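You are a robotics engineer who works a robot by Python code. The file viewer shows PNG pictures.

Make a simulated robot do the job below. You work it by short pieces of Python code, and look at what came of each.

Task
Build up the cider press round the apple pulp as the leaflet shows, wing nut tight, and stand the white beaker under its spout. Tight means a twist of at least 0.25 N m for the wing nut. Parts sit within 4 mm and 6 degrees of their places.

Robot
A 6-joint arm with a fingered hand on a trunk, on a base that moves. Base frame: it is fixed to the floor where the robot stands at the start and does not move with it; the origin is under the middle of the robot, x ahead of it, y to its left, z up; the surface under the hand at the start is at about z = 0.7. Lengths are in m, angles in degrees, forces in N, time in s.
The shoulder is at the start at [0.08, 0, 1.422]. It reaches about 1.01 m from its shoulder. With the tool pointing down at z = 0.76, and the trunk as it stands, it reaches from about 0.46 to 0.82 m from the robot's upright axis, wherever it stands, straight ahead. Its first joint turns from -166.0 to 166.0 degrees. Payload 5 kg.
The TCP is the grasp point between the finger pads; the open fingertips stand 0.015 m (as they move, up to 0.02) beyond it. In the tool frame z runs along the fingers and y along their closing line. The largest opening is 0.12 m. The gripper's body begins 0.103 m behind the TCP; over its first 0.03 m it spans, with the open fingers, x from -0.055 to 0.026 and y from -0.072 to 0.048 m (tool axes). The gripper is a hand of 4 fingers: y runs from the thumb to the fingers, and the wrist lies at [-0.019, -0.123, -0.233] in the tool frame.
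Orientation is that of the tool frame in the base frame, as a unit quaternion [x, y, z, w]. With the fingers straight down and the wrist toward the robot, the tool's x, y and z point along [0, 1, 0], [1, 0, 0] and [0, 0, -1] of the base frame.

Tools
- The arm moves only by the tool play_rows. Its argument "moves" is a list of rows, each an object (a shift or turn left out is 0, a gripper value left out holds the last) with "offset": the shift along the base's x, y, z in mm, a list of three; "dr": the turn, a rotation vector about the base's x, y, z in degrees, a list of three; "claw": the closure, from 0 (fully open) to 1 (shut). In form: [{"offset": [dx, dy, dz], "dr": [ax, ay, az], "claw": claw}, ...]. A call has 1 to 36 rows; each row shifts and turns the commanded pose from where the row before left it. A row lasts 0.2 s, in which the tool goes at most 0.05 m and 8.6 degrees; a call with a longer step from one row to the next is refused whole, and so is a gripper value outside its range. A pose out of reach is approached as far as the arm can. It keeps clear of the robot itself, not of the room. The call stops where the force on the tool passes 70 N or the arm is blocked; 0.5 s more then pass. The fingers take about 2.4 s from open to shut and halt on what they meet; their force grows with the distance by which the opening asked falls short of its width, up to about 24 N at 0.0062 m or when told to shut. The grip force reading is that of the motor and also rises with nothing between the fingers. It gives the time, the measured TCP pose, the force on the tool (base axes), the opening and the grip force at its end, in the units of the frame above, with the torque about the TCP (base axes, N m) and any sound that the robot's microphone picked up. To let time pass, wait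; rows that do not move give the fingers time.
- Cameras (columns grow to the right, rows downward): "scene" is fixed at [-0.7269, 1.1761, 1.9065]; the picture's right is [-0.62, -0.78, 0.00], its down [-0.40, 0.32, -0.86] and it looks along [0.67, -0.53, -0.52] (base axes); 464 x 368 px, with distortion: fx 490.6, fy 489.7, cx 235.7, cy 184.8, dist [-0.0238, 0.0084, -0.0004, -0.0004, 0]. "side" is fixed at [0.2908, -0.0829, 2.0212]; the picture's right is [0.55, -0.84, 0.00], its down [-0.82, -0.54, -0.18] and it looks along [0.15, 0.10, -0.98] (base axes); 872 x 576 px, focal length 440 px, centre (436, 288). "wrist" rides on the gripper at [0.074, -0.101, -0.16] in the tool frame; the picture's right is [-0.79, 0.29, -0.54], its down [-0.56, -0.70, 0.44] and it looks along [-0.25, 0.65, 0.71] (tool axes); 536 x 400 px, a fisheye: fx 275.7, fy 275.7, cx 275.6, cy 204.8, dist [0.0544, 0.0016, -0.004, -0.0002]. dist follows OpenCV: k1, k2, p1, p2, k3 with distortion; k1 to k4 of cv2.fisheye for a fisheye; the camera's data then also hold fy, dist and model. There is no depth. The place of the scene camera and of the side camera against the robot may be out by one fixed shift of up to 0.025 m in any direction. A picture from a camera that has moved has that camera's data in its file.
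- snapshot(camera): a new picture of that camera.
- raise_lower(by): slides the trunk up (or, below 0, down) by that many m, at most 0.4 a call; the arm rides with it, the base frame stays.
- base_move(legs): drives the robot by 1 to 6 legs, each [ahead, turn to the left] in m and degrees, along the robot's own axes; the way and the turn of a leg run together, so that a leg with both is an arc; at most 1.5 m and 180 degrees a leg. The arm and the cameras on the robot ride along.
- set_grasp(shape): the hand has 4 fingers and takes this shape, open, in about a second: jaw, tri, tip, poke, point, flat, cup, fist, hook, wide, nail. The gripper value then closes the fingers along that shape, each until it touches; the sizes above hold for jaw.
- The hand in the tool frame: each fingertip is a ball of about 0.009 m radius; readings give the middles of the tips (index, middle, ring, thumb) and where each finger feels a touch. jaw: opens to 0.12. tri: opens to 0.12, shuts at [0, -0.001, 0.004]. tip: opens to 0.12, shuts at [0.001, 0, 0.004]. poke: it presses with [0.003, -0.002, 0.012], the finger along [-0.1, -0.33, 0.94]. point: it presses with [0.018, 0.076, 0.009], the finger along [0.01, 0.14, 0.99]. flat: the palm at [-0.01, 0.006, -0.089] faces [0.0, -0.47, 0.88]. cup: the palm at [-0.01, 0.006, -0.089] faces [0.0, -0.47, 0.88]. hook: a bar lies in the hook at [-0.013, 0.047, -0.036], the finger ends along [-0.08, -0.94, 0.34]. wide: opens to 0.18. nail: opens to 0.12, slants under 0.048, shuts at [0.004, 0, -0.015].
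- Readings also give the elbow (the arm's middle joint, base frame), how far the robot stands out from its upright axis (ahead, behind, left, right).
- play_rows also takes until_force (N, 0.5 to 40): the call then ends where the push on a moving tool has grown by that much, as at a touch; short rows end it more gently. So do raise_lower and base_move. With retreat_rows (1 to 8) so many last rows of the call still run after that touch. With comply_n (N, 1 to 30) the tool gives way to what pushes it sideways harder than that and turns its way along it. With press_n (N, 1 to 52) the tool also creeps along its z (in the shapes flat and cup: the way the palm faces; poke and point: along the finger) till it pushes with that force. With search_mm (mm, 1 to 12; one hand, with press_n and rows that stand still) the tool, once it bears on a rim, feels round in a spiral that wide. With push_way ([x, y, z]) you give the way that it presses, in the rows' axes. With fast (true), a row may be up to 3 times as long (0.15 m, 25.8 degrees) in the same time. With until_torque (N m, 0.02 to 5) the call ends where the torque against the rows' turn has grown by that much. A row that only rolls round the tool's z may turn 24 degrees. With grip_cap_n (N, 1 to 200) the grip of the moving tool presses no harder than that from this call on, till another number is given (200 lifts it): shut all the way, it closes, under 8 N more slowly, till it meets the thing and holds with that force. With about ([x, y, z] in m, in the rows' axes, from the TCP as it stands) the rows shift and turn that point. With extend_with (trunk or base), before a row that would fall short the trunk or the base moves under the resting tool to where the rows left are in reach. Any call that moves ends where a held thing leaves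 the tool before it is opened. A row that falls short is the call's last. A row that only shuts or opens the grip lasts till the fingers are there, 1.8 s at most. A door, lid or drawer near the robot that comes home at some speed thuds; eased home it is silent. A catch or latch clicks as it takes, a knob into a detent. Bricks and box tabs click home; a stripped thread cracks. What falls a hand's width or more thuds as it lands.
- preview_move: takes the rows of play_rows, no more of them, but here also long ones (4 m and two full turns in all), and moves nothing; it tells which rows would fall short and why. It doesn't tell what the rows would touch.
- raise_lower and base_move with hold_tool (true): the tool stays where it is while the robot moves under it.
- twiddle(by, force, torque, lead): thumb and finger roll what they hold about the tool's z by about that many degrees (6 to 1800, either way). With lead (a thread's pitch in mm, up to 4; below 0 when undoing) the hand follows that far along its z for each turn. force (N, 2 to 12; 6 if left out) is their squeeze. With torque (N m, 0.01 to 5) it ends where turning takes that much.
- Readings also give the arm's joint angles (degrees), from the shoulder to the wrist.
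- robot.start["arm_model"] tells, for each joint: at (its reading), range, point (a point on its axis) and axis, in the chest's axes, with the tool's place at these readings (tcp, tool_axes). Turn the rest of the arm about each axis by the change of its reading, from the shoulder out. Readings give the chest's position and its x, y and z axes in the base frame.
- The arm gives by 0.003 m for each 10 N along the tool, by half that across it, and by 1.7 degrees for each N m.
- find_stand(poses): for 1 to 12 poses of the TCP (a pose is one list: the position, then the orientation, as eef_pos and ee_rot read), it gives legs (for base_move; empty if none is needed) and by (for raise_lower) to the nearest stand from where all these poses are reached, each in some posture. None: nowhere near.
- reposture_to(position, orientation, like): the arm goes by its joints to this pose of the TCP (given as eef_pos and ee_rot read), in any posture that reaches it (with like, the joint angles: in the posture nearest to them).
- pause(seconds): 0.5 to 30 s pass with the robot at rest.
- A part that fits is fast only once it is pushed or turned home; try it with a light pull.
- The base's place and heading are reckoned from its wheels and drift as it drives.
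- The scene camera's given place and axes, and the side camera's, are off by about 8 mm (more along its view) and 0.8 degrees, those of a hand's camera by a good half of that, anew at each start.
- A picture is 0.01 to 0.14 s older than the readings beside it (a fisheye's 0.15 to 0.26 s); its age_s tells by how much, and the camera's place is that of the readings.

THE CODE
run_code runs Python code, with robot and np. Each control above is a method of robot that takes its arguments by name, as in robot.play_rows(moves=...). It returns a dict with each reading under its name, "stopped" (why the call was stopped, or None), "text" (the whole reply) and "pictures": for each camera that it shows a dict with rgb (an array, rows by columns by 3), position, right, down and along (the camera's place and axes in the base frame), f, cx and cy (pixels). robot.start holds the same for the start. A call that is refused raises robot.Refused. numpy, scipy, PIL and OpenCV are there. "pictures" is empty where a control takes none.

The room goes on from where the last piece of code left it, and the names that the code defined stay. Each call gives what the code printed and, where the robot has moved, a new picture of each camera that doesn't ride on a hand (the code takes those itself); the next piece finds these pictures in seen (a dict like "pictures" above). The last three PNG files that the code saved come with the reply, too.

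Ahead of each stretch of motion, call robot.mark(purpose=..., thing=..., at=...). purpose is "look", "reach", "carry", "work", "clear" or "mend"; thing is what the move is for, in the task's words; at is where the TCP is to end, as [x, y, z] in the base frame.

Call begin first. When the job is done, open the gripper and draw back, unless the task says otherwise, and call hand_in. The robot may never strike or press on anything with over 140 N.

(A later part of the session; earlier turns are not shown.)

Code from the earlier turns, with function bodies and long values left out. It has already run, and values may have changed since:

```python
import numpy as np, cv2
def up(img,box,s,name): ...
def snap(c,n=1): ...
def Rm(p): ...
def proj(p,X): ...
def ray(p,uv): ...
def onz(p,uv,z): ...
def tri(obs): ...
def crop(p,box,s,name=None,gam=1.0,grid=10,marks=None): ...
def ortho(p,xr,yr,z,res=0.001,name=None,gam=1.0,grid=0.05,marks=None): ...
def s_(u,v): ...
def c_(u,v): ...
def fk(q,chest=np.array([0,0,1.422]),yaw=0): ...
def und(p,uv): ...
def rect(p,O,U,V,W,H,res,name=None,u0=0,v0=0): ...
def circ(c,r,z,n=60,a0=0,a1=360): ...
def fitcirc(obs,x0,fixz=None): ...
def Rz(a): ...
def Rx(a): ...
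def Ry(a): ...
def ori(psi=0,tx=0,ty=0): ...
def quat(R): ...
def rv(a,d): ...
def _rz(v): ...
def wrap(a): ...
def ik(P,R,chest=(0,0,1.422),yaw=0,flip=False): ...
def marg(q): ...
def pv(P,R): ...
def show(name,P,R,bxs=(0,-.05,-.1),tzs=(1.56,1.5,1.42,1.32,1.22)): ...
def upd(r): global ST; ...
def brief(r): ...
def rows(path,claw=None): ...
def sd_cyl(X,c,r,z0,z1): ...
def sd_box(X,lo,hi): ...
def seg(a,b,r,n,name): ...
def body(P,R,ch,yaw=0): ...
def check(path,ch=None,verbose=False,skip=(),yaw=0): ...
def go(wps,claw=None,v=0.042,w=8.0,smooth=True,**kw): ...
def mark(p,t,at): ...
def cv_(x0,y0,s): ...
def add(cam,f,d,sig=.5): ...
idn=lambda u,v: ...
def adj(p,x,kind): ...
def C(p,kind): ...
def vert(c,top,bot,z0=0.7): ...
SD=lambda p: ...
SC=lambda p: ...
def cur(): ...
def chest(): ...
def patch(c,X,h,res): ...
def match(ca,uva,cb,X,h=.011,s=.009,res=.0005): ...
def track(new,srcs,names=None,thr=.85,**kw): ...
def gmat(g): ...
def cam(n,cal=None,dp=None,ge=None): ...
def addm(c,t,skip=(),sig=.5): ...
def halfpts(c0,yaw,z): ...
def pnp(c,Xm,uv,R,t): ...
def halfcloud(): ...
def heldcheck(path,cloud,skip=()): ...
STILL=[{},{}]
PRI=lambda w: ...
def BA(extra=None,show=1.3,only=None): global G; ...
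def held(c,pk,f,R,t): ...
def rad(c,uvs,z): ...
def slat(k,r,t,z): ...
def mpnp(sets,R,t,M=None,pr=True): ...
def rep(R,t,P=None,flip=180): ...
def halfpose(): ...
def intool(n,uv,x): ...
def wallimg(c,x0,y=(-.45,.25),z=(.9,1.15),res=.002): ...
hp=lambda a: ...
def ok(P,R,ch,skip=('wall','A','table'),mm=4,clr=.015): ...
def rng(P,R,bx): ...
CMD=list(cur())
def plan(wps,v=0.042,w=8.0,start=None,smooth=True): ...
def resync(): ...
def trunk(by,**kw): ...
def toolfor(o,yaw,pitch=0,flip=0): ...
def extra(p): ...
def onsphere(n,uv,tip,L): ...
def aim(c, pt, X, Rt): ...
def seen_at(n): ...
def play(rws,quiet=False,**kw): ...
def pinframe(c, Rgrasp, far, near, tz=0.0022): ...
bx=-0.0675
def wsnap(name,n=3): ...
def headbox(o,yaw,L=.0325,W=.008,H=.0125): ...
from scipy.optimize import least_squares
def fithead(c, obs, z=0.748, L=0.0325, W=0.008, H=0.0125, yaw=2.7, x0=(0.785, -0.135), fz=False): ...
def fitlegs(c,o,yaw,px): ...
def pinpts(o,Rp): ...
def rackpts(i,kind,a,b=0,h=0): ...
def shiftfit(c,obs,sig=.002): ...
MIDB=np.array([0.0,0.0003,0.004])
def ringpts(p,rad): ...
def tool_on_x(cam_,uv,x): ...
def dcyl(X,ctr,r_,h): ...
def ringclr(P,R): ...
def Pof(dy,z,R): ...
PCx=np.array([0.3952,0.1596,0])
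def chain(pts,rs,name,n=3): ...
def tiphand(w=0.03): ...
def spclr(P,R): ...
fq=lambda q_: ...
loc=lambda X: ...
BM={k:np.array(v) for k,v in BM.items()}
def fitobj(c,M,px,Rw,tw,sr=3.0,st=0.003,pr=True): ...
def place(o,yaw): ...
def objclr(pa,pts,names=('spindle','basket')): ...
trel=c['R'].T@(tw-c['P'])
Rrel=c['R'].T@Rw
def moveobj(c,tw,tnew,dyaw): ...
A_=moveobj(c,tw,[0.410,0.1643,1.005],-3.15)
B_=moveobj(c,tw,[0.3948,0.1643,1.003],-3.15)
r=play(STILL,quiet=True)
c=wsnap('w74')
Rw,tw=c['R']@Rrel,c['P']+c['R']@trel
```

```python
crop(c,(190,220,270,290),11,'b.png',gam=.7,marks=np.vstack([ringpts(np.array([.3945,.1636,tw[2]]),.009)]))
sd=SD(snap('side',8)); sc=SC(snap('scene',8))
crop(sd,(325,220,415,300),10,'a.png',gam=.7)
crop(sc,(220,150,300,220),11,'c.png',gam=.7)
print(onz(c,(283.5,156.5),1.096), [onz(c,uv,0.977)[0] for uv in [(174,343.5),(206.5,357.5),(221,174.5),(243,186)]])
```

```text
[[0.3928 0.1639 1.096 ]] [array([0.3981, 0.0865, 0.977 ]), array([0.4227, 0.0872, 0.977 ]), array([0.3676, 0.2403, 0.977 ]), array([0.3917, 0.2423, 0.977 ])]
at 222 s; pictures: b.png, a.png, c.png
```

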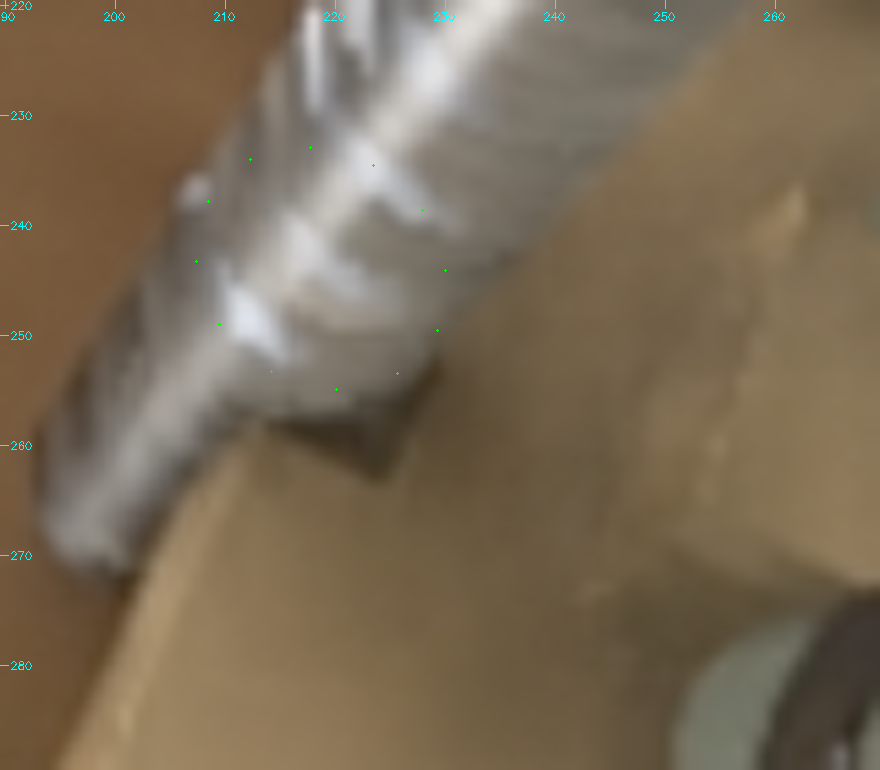

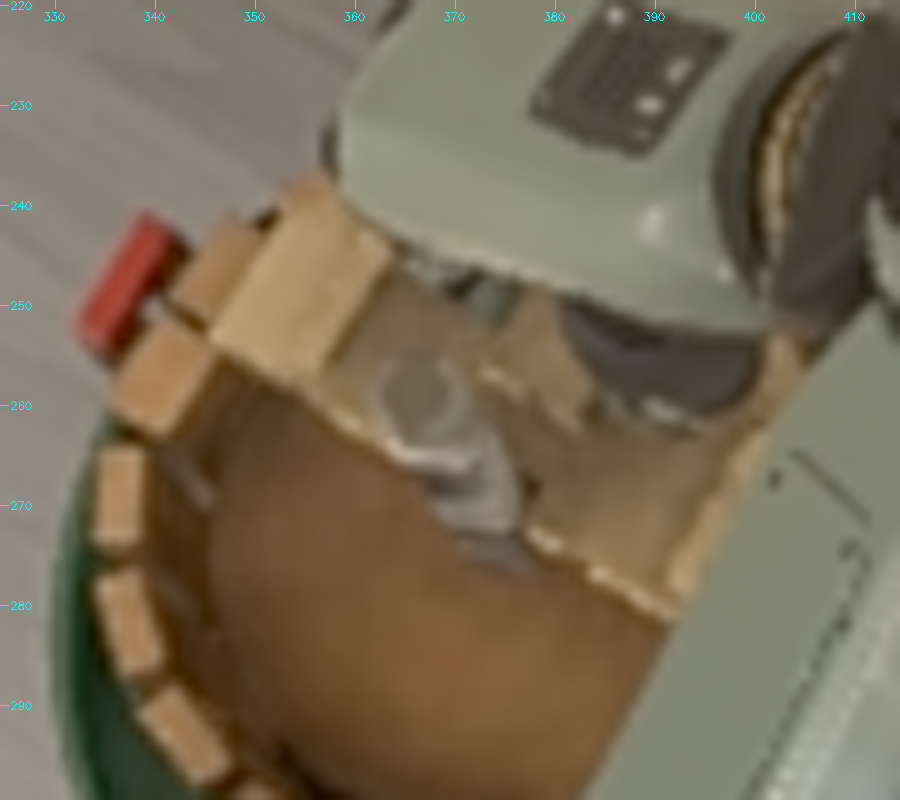

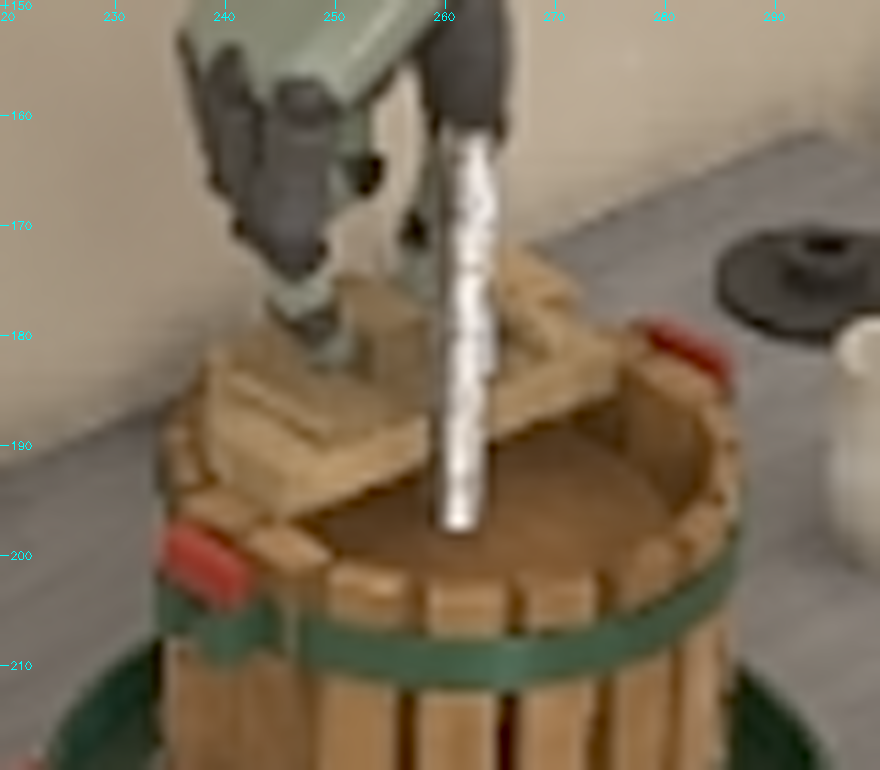

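```python
r=play([{'offset':[1.0,-1.2,0]}]+[{'offset':[0,0,-4]}]*5+[{'offset':[0,0,-3]}]*3,until_force=5)
r=play(STILL,quiet=True)
c=wsnap('w75'); print(c['P'],c['Pr'],r['ft_force'])
Rw,tw=c['R']@Rrel,c['P']+c['R']@trel; print(tw)
crop(c,(130,110,340,380),4,'b.png',gam=.8,marks=[tw+Rw@v for v in BM.values()]);
```

```text
t 222.9 stop: stopped in row 4: the force on the tool changed by as much as was asked; the commanded pose now lies on the row's line, as far along as the tool got P [0.4383 0.1636 1.0069] zax [-0.0858  0.0282 -0.9959] yax [0.0026 0.9996 0.0281] F [0.4, -1.8, -0.2] T [0.12, 0.01, 0.06] w 0.0198 g 13.4 chest 1.5488
    touch: [[0.002, 0.0133, 0.008], -, -, [0.0005, -0.0147, 0.0043]]
    joint angles: [-3.9, 13.4, 0.0, 95.3, 40.6, -105.8, -71.9]
    joints allow a turn about the tool's z of: [150.0, -20.0]
    stopped in row 4: the force on the tool changed by as much as was asked; the commanded pose now lies on the row's line, as far along as the tool got
    off cmd mm [0. 0. 0.] deg [0. 0. 0.]
[0.4381 0.166  1.0075] [0.4383 0.164  1.0072] [0.4, -2.6, 1.0]
[0.396  0.1632 0.9922]
at 223 s; pictures: scene, side, b.png
```

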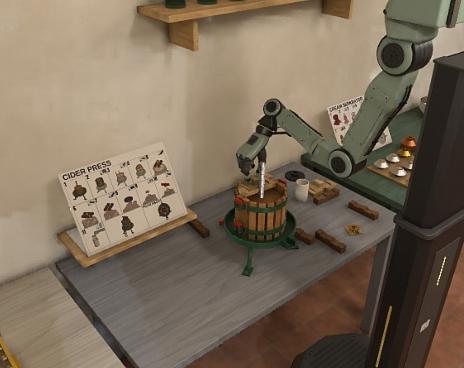

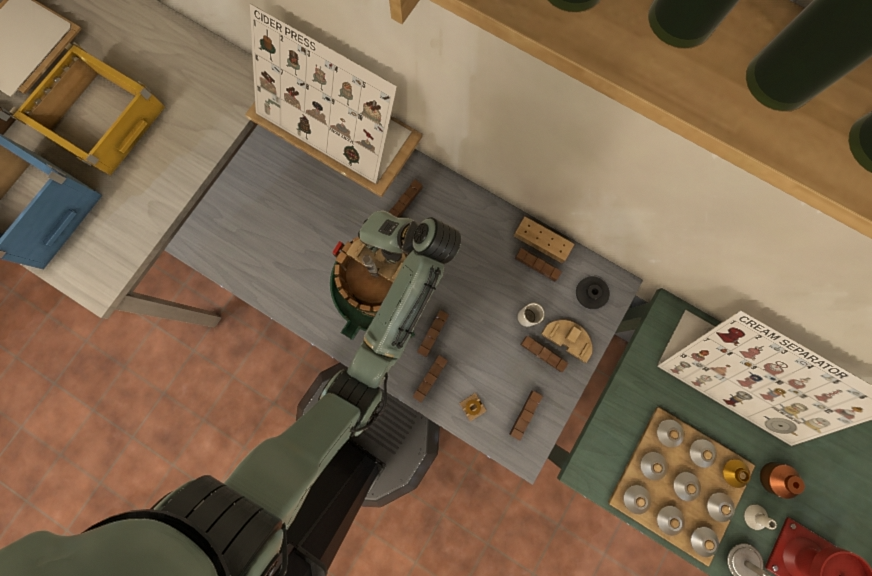

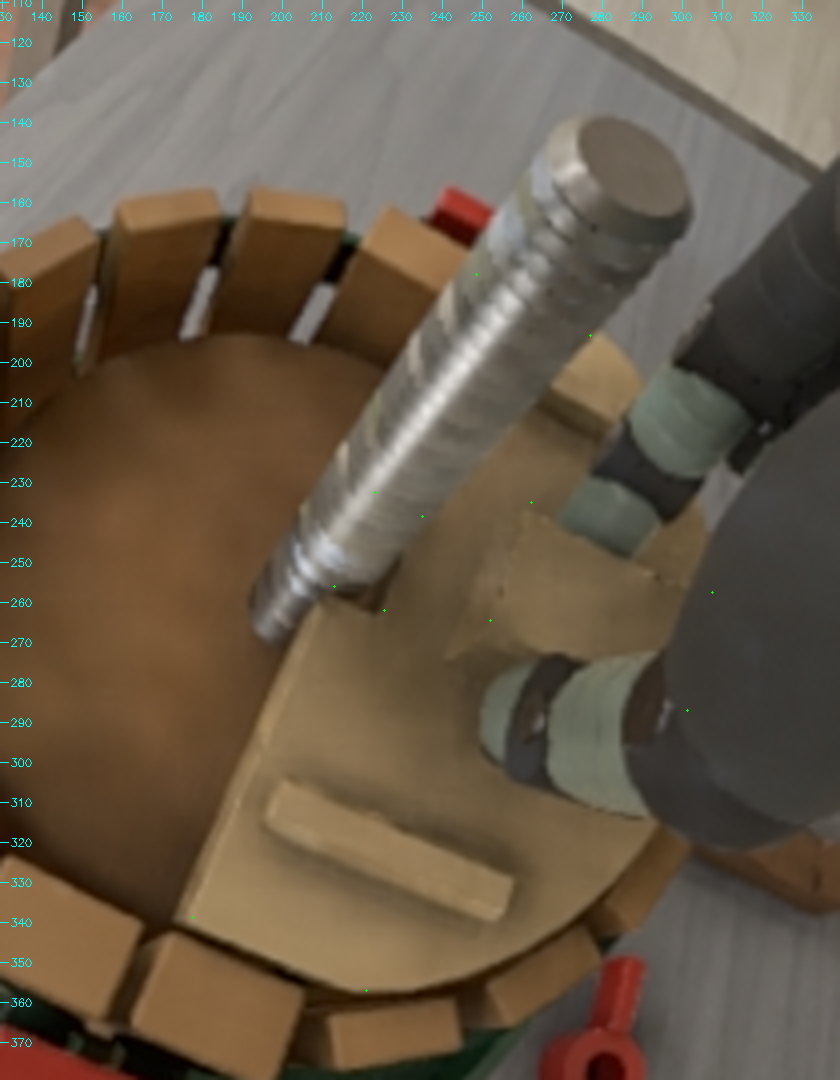

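```python
mark('mend','half board',CMD[0]+[0,-0.002,-0.022])
r=play([{'offset':[-0.3,-1.0,3]},{'offset':[0,-1.4,1]}])
r=play([{'offset':[0,0,-3]}]*9+[{'offset':[0,0,-2]}]*2,until_force=5)
r=play(STILL,quiet=True)
c=wsnap('w76'); print(c['P'],c['Pr'],r['ft_force'],r['wrist_torque'])
Rw,tw=c['R']@Rrel,c['P']+c['R']@trel; print(tw)
crop(c,(130,110,340,380),4,'b.png',gam=.8,marks=[tw+Rw@v for v in BM.values()]);
```

```text
t 224.1 stop: None P [0.4373 0.1624 1.0102] zax [-0.0818  0.0165 -0.9965] yax [0.0101 0.9998 0.0157] F [-0.5, -0.3, -1.9] T [-0.03, -0.03, 0.04] w 0.0206 g 13.5 chest 1.5484
    touch: [[0.0014, 0.0131, 0.0048], -, -, [0.0031, -0.0151, 0.0038]]
    joint angles: [-4.0, 13.2, 0.0, 96.4, 40.0, -106.3, -71.2]
    joints allow a turn about the tool's z of: [150.0, -20.0]
    off cmd mm [-0.7  1.2 -0.7] deg [-0.7 -0.2 -0.4]
t 226.7 stop: stopped in row 11: the force on the tool changed by as much as was asked; the commanded pose now lies on the row's line, as far along as the tool got P [0.4366 0.1618 0.9844] zax [-0.0838  0.0145 -0.9964] yax [0.01   0.9999 0.0137] F [-0.7, -1.0, -1.9] T [0.01, 0.03, -0.04] w 0.0198 g 13.1 chest 1.5493
    touch: [[0.0008, 0.0126, 0.0045], -, -, [0.0007, -0.014, 0.0034]]
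    joint angles: [-3.8, 12.4, 0.0, 93.1, 39.4, -103.2, -73.9]
    joints allow a turn about the tool's z of: [150.0, -20.0]
    stopped in row 11: the force on the tool changed by as much as was asked; the commanded pose now lies on the row's line, as far along as the tool got
    off cmd mm [0. 0. 0.] deg [0. 0. 0.]
[0.4378 0.163  0.9846] [0.4364 0.1618 0.9844] [0.1, 0.6, -1.4] [0.02, -0.01, -0.01]
[0.3957 0.1603 0.9693]
at 227 s; pictures: scene, side, b.png
```

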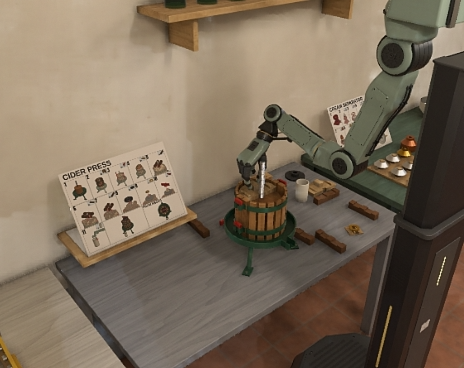

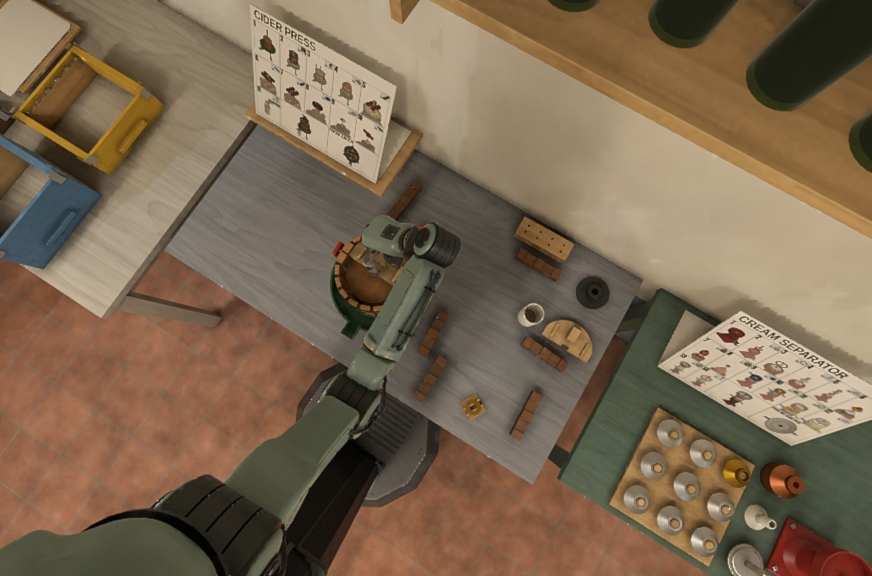

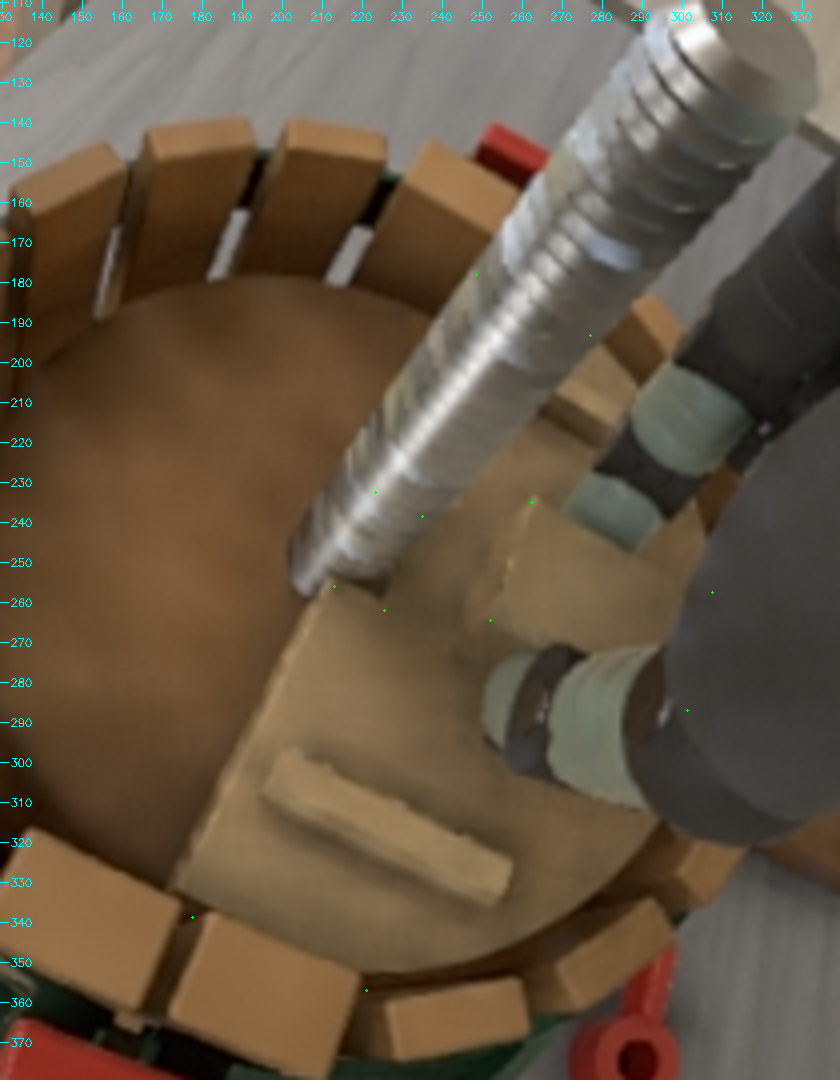

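```python
crop(c,(150,235,270,365),7,'b.png',gam=.7)
sd=SD(snap('side',8))
crop(sd,(325,220,415,300),10,'a.png',gam=.7,marks=[np.array([.3952,.160,.969])+Rz(1.7)@[0,y,0] for y in np.linspace(-.075,.075,7)])
e=[onz(c,uv,0.969)[0] for uv in [(174.3,331),(211.8,254.3),(224.5,259)]]; print(e,np.degrees(np.arctan2(-(e[1]-e[0])[0],(e[1]-e[0])[1])))
print([onz(c,uv,0.977)[0] for uv in [(137.5,316.3),(174.8,334.5),(181.8,337.5),(220,353.5)]], onz(c,(317,121),1.096))
```

```text
[array([0.3942, 0.0888, 0.969 ]), array([0.3947, 0.1502, 0.969 ]), array([0.4047, 0.1519, 0.969 ])] -0.4911364234491383
[array([0.37  , 0.0851, 0.977 ]), array([0.3946, 0.0857, 0.977 ]), array([0.3992, 0.0859, 0.977 ]), array([0.4249, 0.0866, 0.977 ])] [[0.3962 0.1622 1.096 ]]
at 227 s; pictures: b.png, a.png
```

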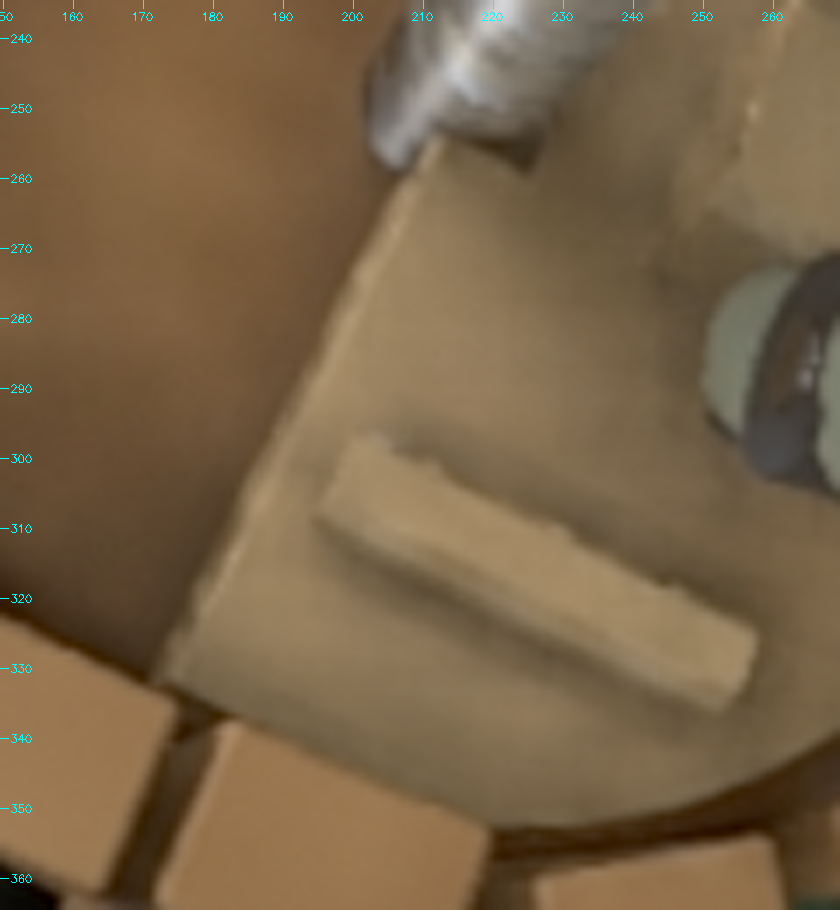

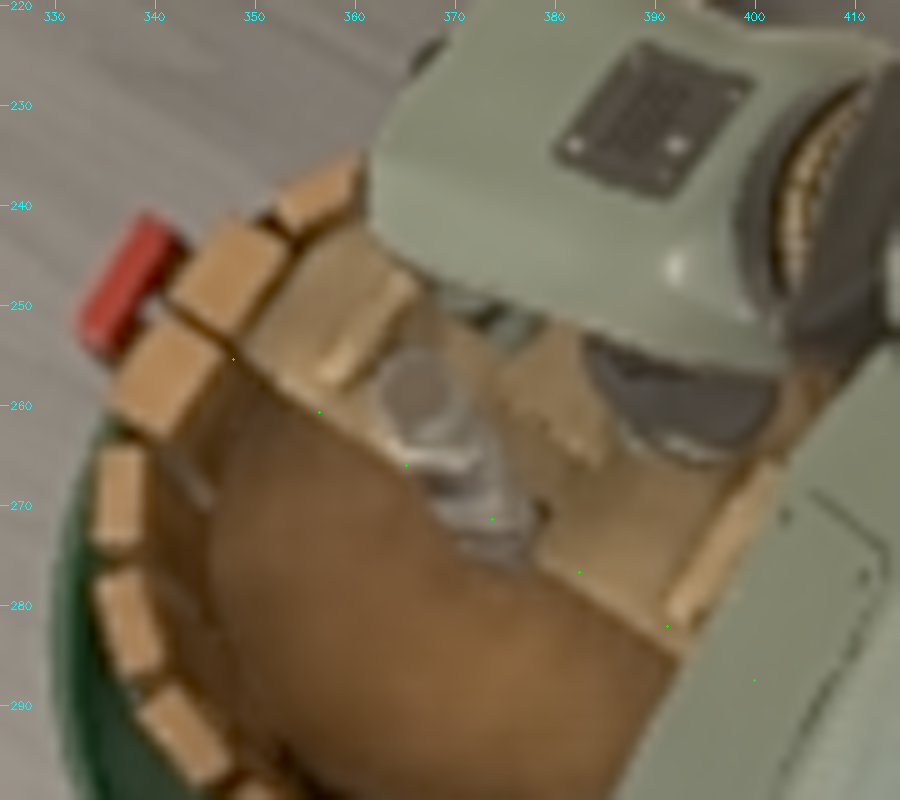

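```python
mark('carry','half board',CMD[0]+[0,0.001,-0.001])
B_=moveobj(c,tw,tw+[0.0007,-0.0007,0],2.3)
rw=rows([(CMD[0],CMD[1]),(CMD[0]+(B_[0]-c['cmd'][0]),B_[1])]); print(rw)
half={k:[x/2 for x in v] for k,v in rw[0].items()}
r=play([half,half,{},{'offset':[0,0,-1.2]}]+STILL)
c=wsnap('w77'); print(c['P'],c['Pr'],r['ft_force'],r['wrist_torque'])
crop(c,(150,235,270,365),7,'b.png',gam=.7);
```

```text
[{'offset': [0.556085882537305, 0.9886255119771481, 0.0], 'dr': [6.667799265409335e-17, 2.2052187293129391e-16, 2.3000000000000003]}]
t 228.7 stop: None P [0.4375 0.1642 0.9839] zax [-0.0821  0.0149 -0.9965] yax [-0.0299  0.9994  0.0174] F [-0.1, 0.6, 1.9] T [-0.02, -0.01, -0.05] w 0.0198 g 13.1 chest 1.5494
    mean force: [-0.04, -0.37, 2.53]
    touch: [[0.0012, 0.014, 0.0051], -, -, [0.0012, -0.0126, 0.0038]]
    joint angles: [-4.3, 13.2, 0.0, 91.9, 39.4, -104.0, -75.6]
    joints allow a turn about the tool's z of: [160.0, -20.0]
    off cmd mm [0.4 1.4 0.7] deg [ 0.2 -0.1 -0. ]
[0.4378 0.1639 0.9845] [0.4375 0.1642 0.9839] [-0.1, 0.6, 1.9] [-0.02, -0.01, -0.05]
at 229 s; pictures: scene, side, b.png
```

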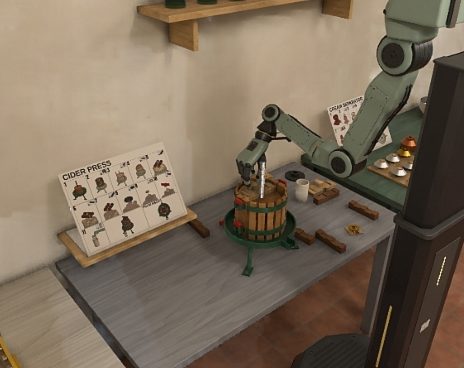

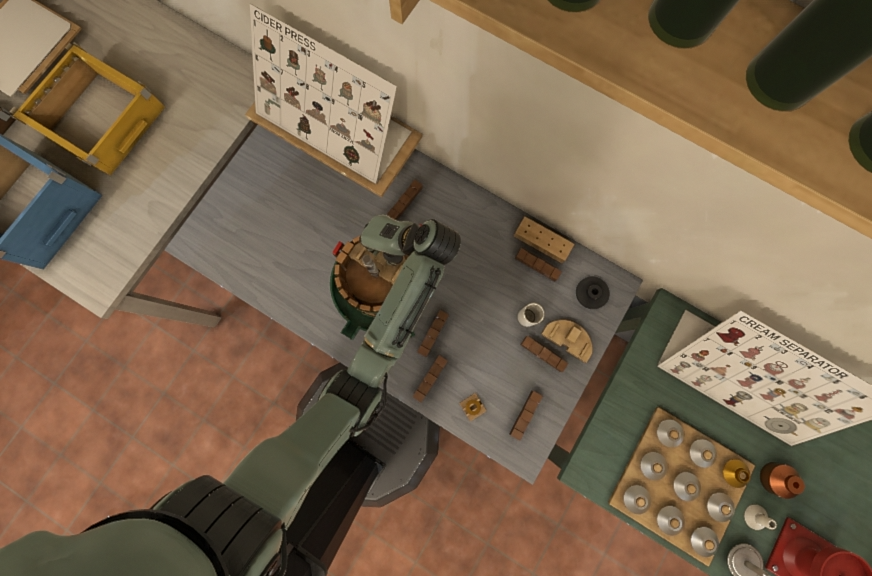

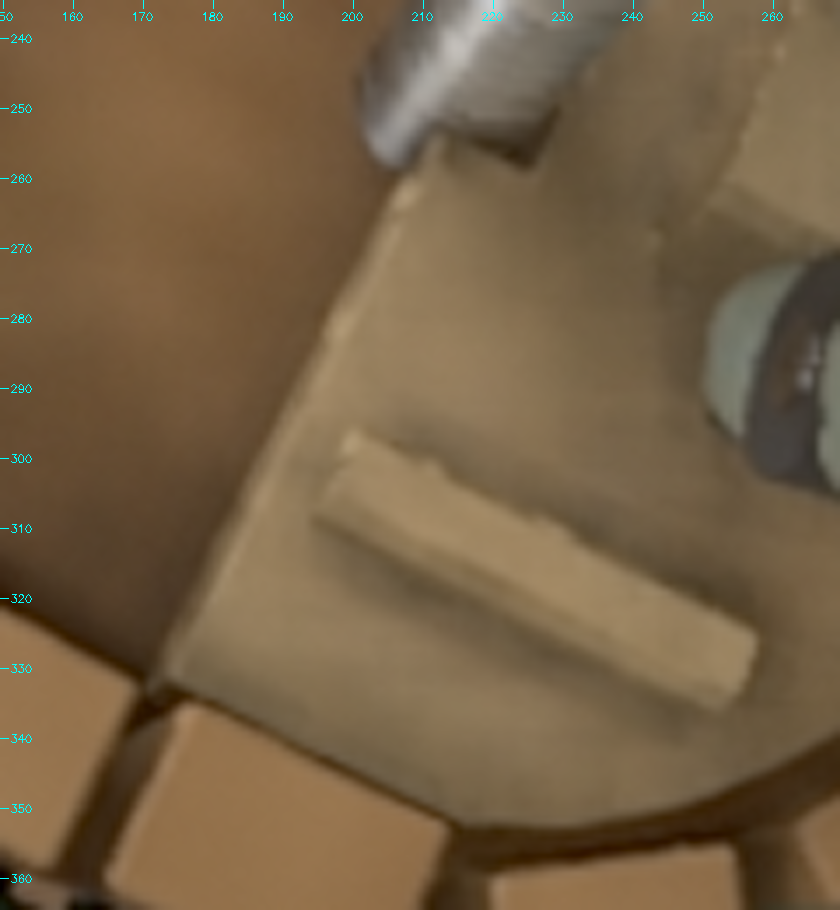

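```python
for ty in(-22,-24,-26):
    print(ty,spclr(PCx+[-.040,0,0.984],ori(91.5,0,ty)),'pick',rng((0.579,-0.371,0.735),ori(-90,0,ty),bx),'place',[rng(PCx+[dx,0,z],ori(91.5,0,ty),bx) for dx,z in((-0.04,0.984),(-0.065,1.025))],[fq(ik((0.579,-0.371,0.735),ori(-90,0,ty),(bx,0,z))) for z in(1.15,1.2,1.24)])
Rk=ori(-90,0,-24); dzT=-0.35
Pa=np.array([0.579,-0.371,0.785])
wps=[(CMD[0]+[0.006,0,0.032],CMD[1],0.018),(np.array([0.50,0.12,1.06]),ori(75,0,0)),(np.array([0.57,-0.12,1.11]),ori(0,0,-10)),(Pa-[0,0,dzT],Rk)]
pa=plan(wps,w=8.4); check(pa,verbose=True)
check([(Pa,Rk),(np.array([0.579,-0.371,0.735]),Rk)],chest()+[0,0,dzT],verbose=True)
```

```text
-22 (np.float64(6.2), 'ring') pick 1.06-1.26 place ['1.38-1.56', '1.44-1.56'] [[21, 51, 0, 51, -43, -102, 52], [21, 51, 0, 43, -42, -96, 57], [21, 53, 0, 33, -42, -90, 63]]
-24 (np.float64(8.1), 'ring') pick 1.06-1.24 place ['1.38-1.56', '1.46-1.54'] [[21, 53, 0, 47, -44, -102, 52], [21, 53, 0, 38, -43, -96, 58], [21, 56, 0, 25, -43, -89, 65]]
-26 (np.float64(9.7), 'ring') pick 1.06-1.22 place ['1.38-1.56', '1.46-1.52'] [[21, 55, 0, 43, -45, -102, 52], [21, 56, 0, 32, -44, -95, 59], None]
0 [0.4372 0.1627 0.9832] [  -4.   13.    0.   92.   39. -104.  -76.] m11
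1 [0.438  0.1627 0.9876] [  -4.   13.    0.   92.   39. -105.  -75.] m10
2 [0.4414 0.1619 1.0008] [  -4.   14.    0.   94.   40. -106.  -74.] m9
3 [0.4526 0.1551 1.0196] [  -3.   15.    0.   96.   40. -107.  -71.] m8
4 [0.4744 0.1389 1.0398] [  -1.   16.    0.   98.   39. -106.  -67.] m9
5 [0.496  0.1169 1.0567] [   1.   16.    0.  101.   37. -104.  -62.] m11
6 [0.5082 0.092  1.0658] [   3.   16.    0.  104.   34. -102.  -58.] m13
7 [0.5159 0.0656 1.0713] [   6.   15.    0.  106.   31. -100.  -53.] m15
8 [0.5235 0.0393 1.0768] [  7.  14.   0. 108.  28. -98. -48.] m17
9 [0.5312 0.0129 1.0823] [  9.  14.   0. 110.  24. -96. -43.] m19
10 [ 0.5389 -0.0134  1.0878] [ 10.  14.   0. 111.  20. -94. -39.] m21
11 [ 0.5466 -0.0397  1.0933] [ 11.  14.   0. 112.  16. -93. -33.] m22
12 [ 0.5543 -0.0661  1.0988] [ 12.  14.   0. 112.  11. -91. -28.] m24
13 [ 0.562  -0.0924  1.1043] [ 13.  15.   0. 112.   6. -90. -23.] m25
14 [ 0.568 -0.118  1.109] [ 13.  16.   0. 111.   0. -89. -17.] m26
15 [ 0.5707 -0.1418  1.1121] [ 13.  18.   0. 109.  -6. -90. -11.] m25
16 [ 0.5716 -0.1648  1.1145] [ 13.  19.   0. 107. -11. -91.  -5.] m24
17 [ 0.5724 -0.1877  1.1167] [ 13.  22.   0. 104. -17. -92.   0.] m23
18 [ 0.5732 -0.2106  1.119 ] [ 14.  24.   0. 101. -22. -94.   6.] m21
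19 [ 0.5741 -0.2335  1.1213] [ 14.  27.   0.  96. -27. -95.  11.] m20
20 [ 0.5749 -0.2564  1.1236] [ 15.  30.   0.  91. -31. -97.  17.] m18
21 [ 0.5757 -0.2793  1.1259] [ 16.  33.   0.  85. -35. -99.  23.] m16
22 [ 0.5765 -0.3023  1.1282] [  17.   37.    0.   78.  -38. -100.   29.] m15
23 [ 0.5774 -0.3252  1.1304] [  18.   42.    0.   70.  -41. -101.   36.] m14
24 [ 0.5782 -0.3481  1.1327] [  20.   47.    0.   60.  -43. -102.   43.] m13
25 [ 0.5788 -0.3653  1.1344] [  21.   51.    0.   50.  -44. -102.   50.] m13
26 [ 0.579 -0.371  1.135] [  21.   53.    0.   46.  -44. -102.   52.] m13
rows 26 joint margin (np.float64(8.3), 3, array([  -3.,   15.,    0.,   96.,   40., -107.,  -71.])) elbow (np.float64(0.21), np.float64(0.009), 0) {'spindle': (0.014, 'palm', 0), 'pulp': (0.021, 'index', 0), 'basket': (-0.008, 'index', 0)}
0 [ 0.579 -0.371  0.785] [  21.   53.    0.   46.  -44. -102.   52.] m13
1 [ 0.579 -0.371  0.735] [ 21.  54.   0.  37. -43. -95.  58.] m20
rows 1 joint margin (np.float64(13.2), 0, array([  21.,   53.,    0.,   46.,  -44., -102.,   52.])) elbow (np.float64(0.405), np.float64(-0.127), 0) {'table': (0.021, 'index', 1)}
at 229 s; pictures: none, as the robot has not moved
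```

```python
mark('clear','half board',wps[0][0])
rw=rows(pa)
r=play([{'offset':[0,0,0.7],'claw':0.66}]+rw[:3])
cq=wsnap('w78',1)
if not r['stopped']:
    mark('reach','half board',[0.579,-0.371,0.735])
    rw2=rw[3:]; rw2[3]['claw']=0.62
    r=play(rw2)
    if not r['stopped']:
        sd=SD(snap('side',8)); sd11=sd
        trunk(dzT); play(STILL,quiet=True)
        c=wsnap('w79'); print(c['P'],c['Pr'])
        crop(c,(120,140,360,380),4,'b.png',gam=.8)
ortho(sd,(0.28,0.51),(0.04,0.28),0.969,0.0003,'a.png',gam=.8,grid=0.02);
```

```text
t 231.0 stop: None P [0.4544 0.154  1.0217] zax [-0.0738  0.013  -0.9972] yax [0.0239 0.9997 0.0113] F [0.5, -0.3, 0.1] T [0.02, 0.03, -0.02] w 0.0433 g 0.0 chest 1.5493
    joint angles: [-3.0, 15.3, 0.0, 95.4, 39.8, -106.9, -71.0]
    joints allow a turn about the tool's z of: [150.0, -20.0]
    off cmd mm [ 1.7 -1.1  1.4] deg [ 0.1  0.3 -0.1]
t 236.2 stop: None P [ 0.5809 -0.3699  1.137 ] zax [-0.4087  0.001  -0.9127] yax [-0.0015 -1.     -0.0004] F [-0.3, -0.1, 0.3] T [-0.02, -0.01, -0.04] w 0.0461 g 0.1 chest 1.5494
    joint angles: [21.2, 53.6, 0.0, 46.1, -44.0, -102.0, 52.0]
    joints allow a turn about the tool's z of: [10.0, -120.0]
    off cmd mm [1.9 1.1 1.3] deg [ 0.   0.1 -0.1]
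t 240.7 stop: None P [ 0.5807 -0.3699  0.7879] zax [-0.4052 -0.001  -0.9142] yax [-0.0011 -1.      0.0015] F [0.2, -0.3, 0.6] T [-0.03, -0.01, 0.0] w 0.0461 g 0.0 chest 1.1992
    joint angles: [21.2, 53.5, 0.0, 46.2, -44.0, -102.0, 52.0]
    off cmd mm [1.7 1.1 2.2]
[ 0.5805 -0.3689  0.7865] [ 0.5807 -0.37    0.7878]
at 241 s; pictures: scene, side, b.png, a.png
```

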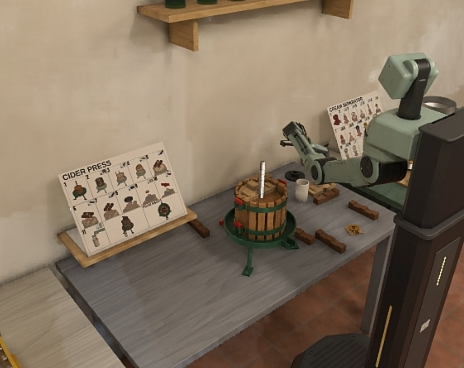

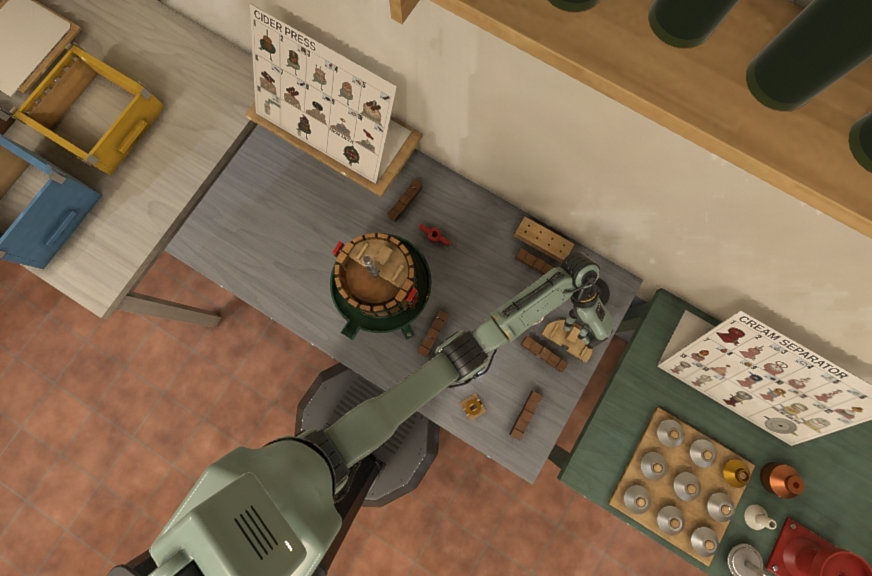

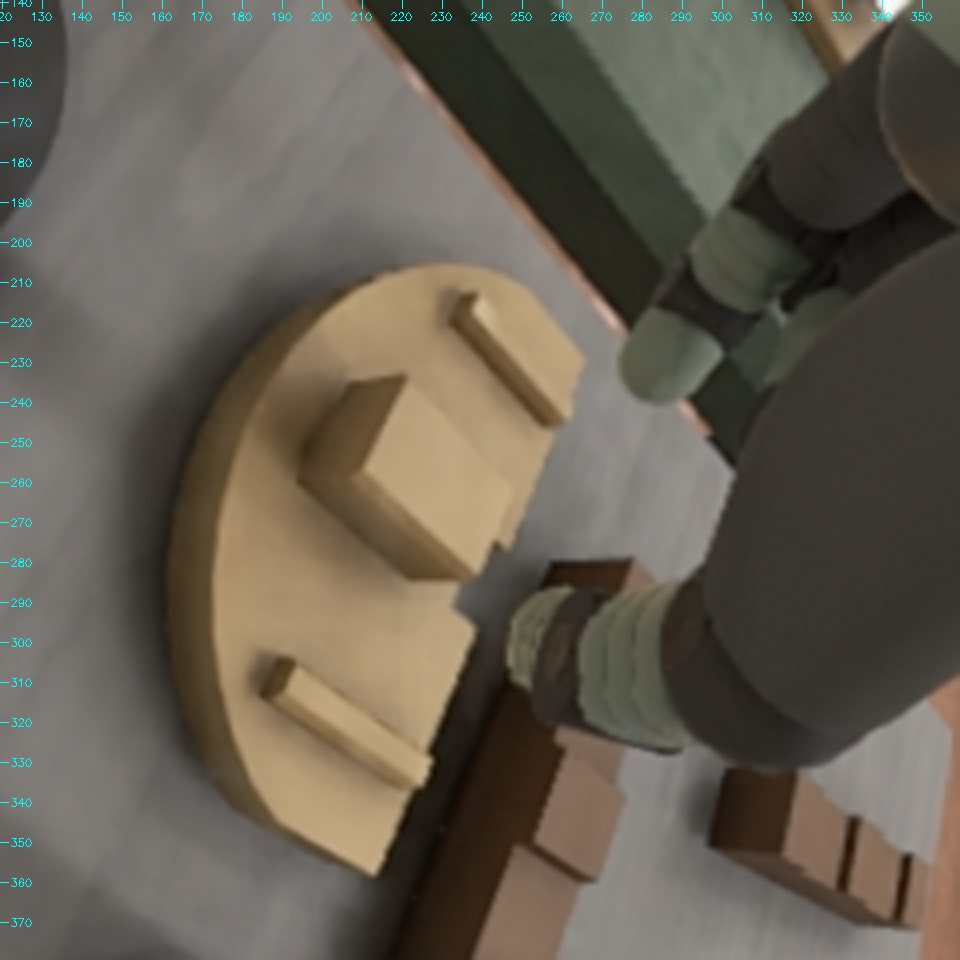

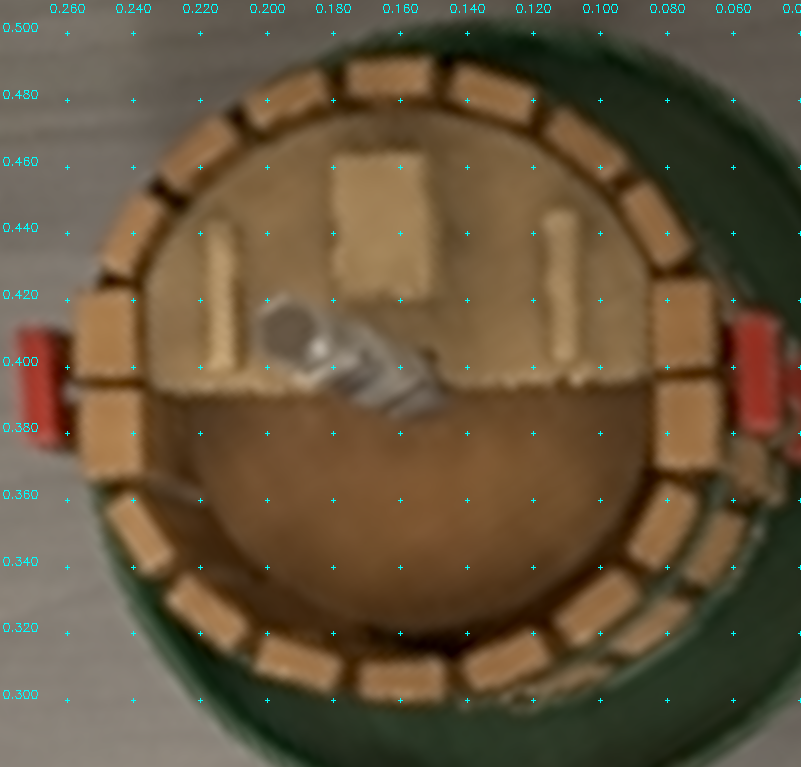

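```python
def fitflat(c,M,px,x0,z,fz=0.001):
    K=list(px); X=np.array([M[k] for k in K]);U=np.array([px[k] for k in K],float)
    s=least_squares(lambda p:np.r_[(proj(c,(Rz(p[2])@X.T).T+[p[0],p[1],z+p[3]])-U).ravel()/.6,p[3]/fz],list(x0)+[0],x_scale=[.001,.001,1,.001])
    print('fit',np.round(s.x,4),np.round(s.fun[:-1]*.6,1)); return np.array([s.x[0],s.x[1],z+s.x[3]]),s.x[2]
pxb=dict(L=(214,358.5),R=(266,229.5),nL=(238.7,296.5),niL=(232.7,291),nR=(246.5,277.3),hFL=(209.3,258),hFR=(221.3,233.3),hNL=(237.5,284))
ob,yawb=fitflat(c,BM,pxb,[0.539,-0.371,0],0.718)
crop(c,(160,195,280,370),6,'b.png',gam=.8,marks=[ob+Rz(yawb)@v for v in BM.values()]);
```

```text
fit [ 0.5358 -0.3729 -0.5246 -0.0008] [ 0.5 -0.4  0.8  0.6  1.  -0.1  0.7  0.1  0.9  0.3 -1.7 -0.4 -0.7 -0.3 -0.6  0.4]
at 241 s; pictures: b.png
```

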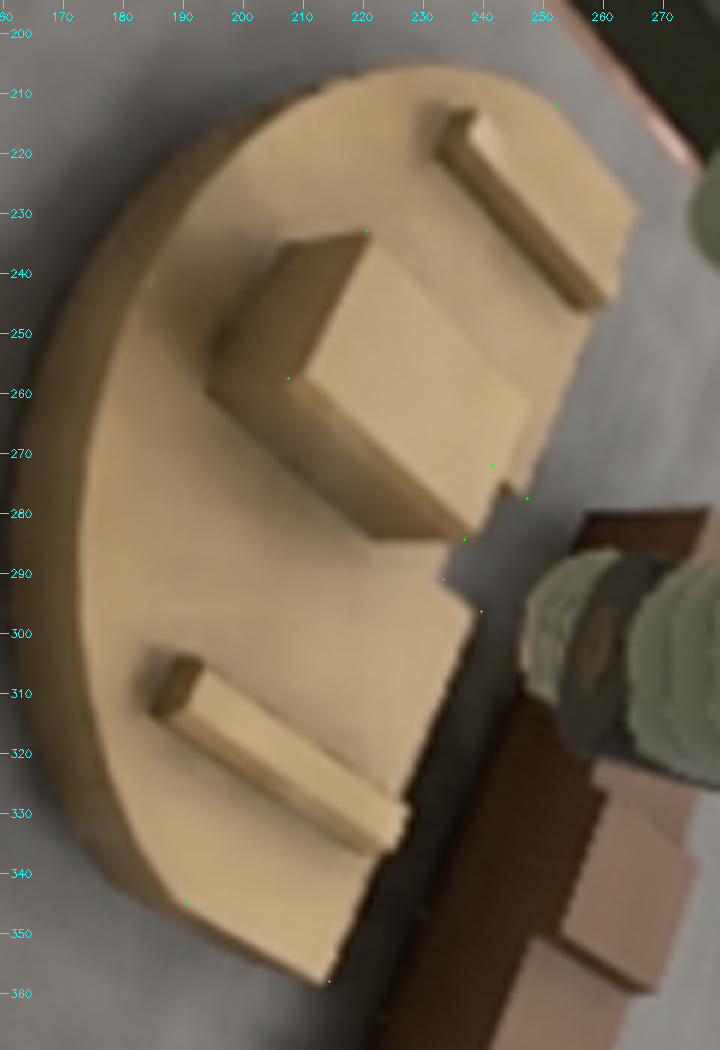

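```python
for k in BM:
    if k[0]=='h': BM[k][2]=0.020
ob,yawb=fitflat(c,BM,pxb,[0.539,-0.371,0],0.718)
Rk=ori(yawb-90,0,-24)
Xg=ob+Rz(yawb)@[0.040,0,0.014]
Pc,Rc=aim(c,MIDB,Xg,Rk); print(Xg,Pc)
r=play(rows(plan([(Pc+[0,0,0.012],Rc)],v=0.02,smooth=False))+[{'offset':[0,0,-6]},{'offset':[0,0,-4]},{'offset':[0,0,-2]}],until_force=3)
r=play(STILL,quiet=True)
c=wsnap('w80'); print(c['P'],c['Pr'],r.get('touch'))
crop(c,(180,160,340,370),5,'b.png',gam=.9,marks=[ob+Rz(yawb)@v for v in BM.values()]);
```

```text
fit [ 0.5365 -0.3725 -0.1363 -0.0008] [ 0.1 -0.1  0.1  0.1  0.4 -0.1  0.1  0.1  0.3  0.2 -1.  -0.2 -0.1 -0.5  0.4  0.5]
[ 0.5765 -0.3726  0.7312] [ 0.5766 -0.3744  0.734 ]
t 243.9 stop: None P [ 0.5772 -0.3727  0.7354] zax [-0.4087 -0.0014 -0.9127] yax [ 0.0009 -1.      0.0011] F [0.3, 0.6, 0.1] T [-0.02, 0.04, 0.04] w 0.0461 g 0.0 chest 1.1991
    joint angles: [21.5, 53.4, 0.0, 37.9, -43.1, -95.7, 57.7]
    joints allow a turn about the tool's z of: [0.0, -110.0]
    off cmd mm [0.5 1.7 1.4] deg [-0.1  0.1  0.1]
[ 0.5771 -0.3732  0.7354] [ 0.5774 -0.3727  0.7357] None
at 244 s; pictures: scene, side, b.png
```

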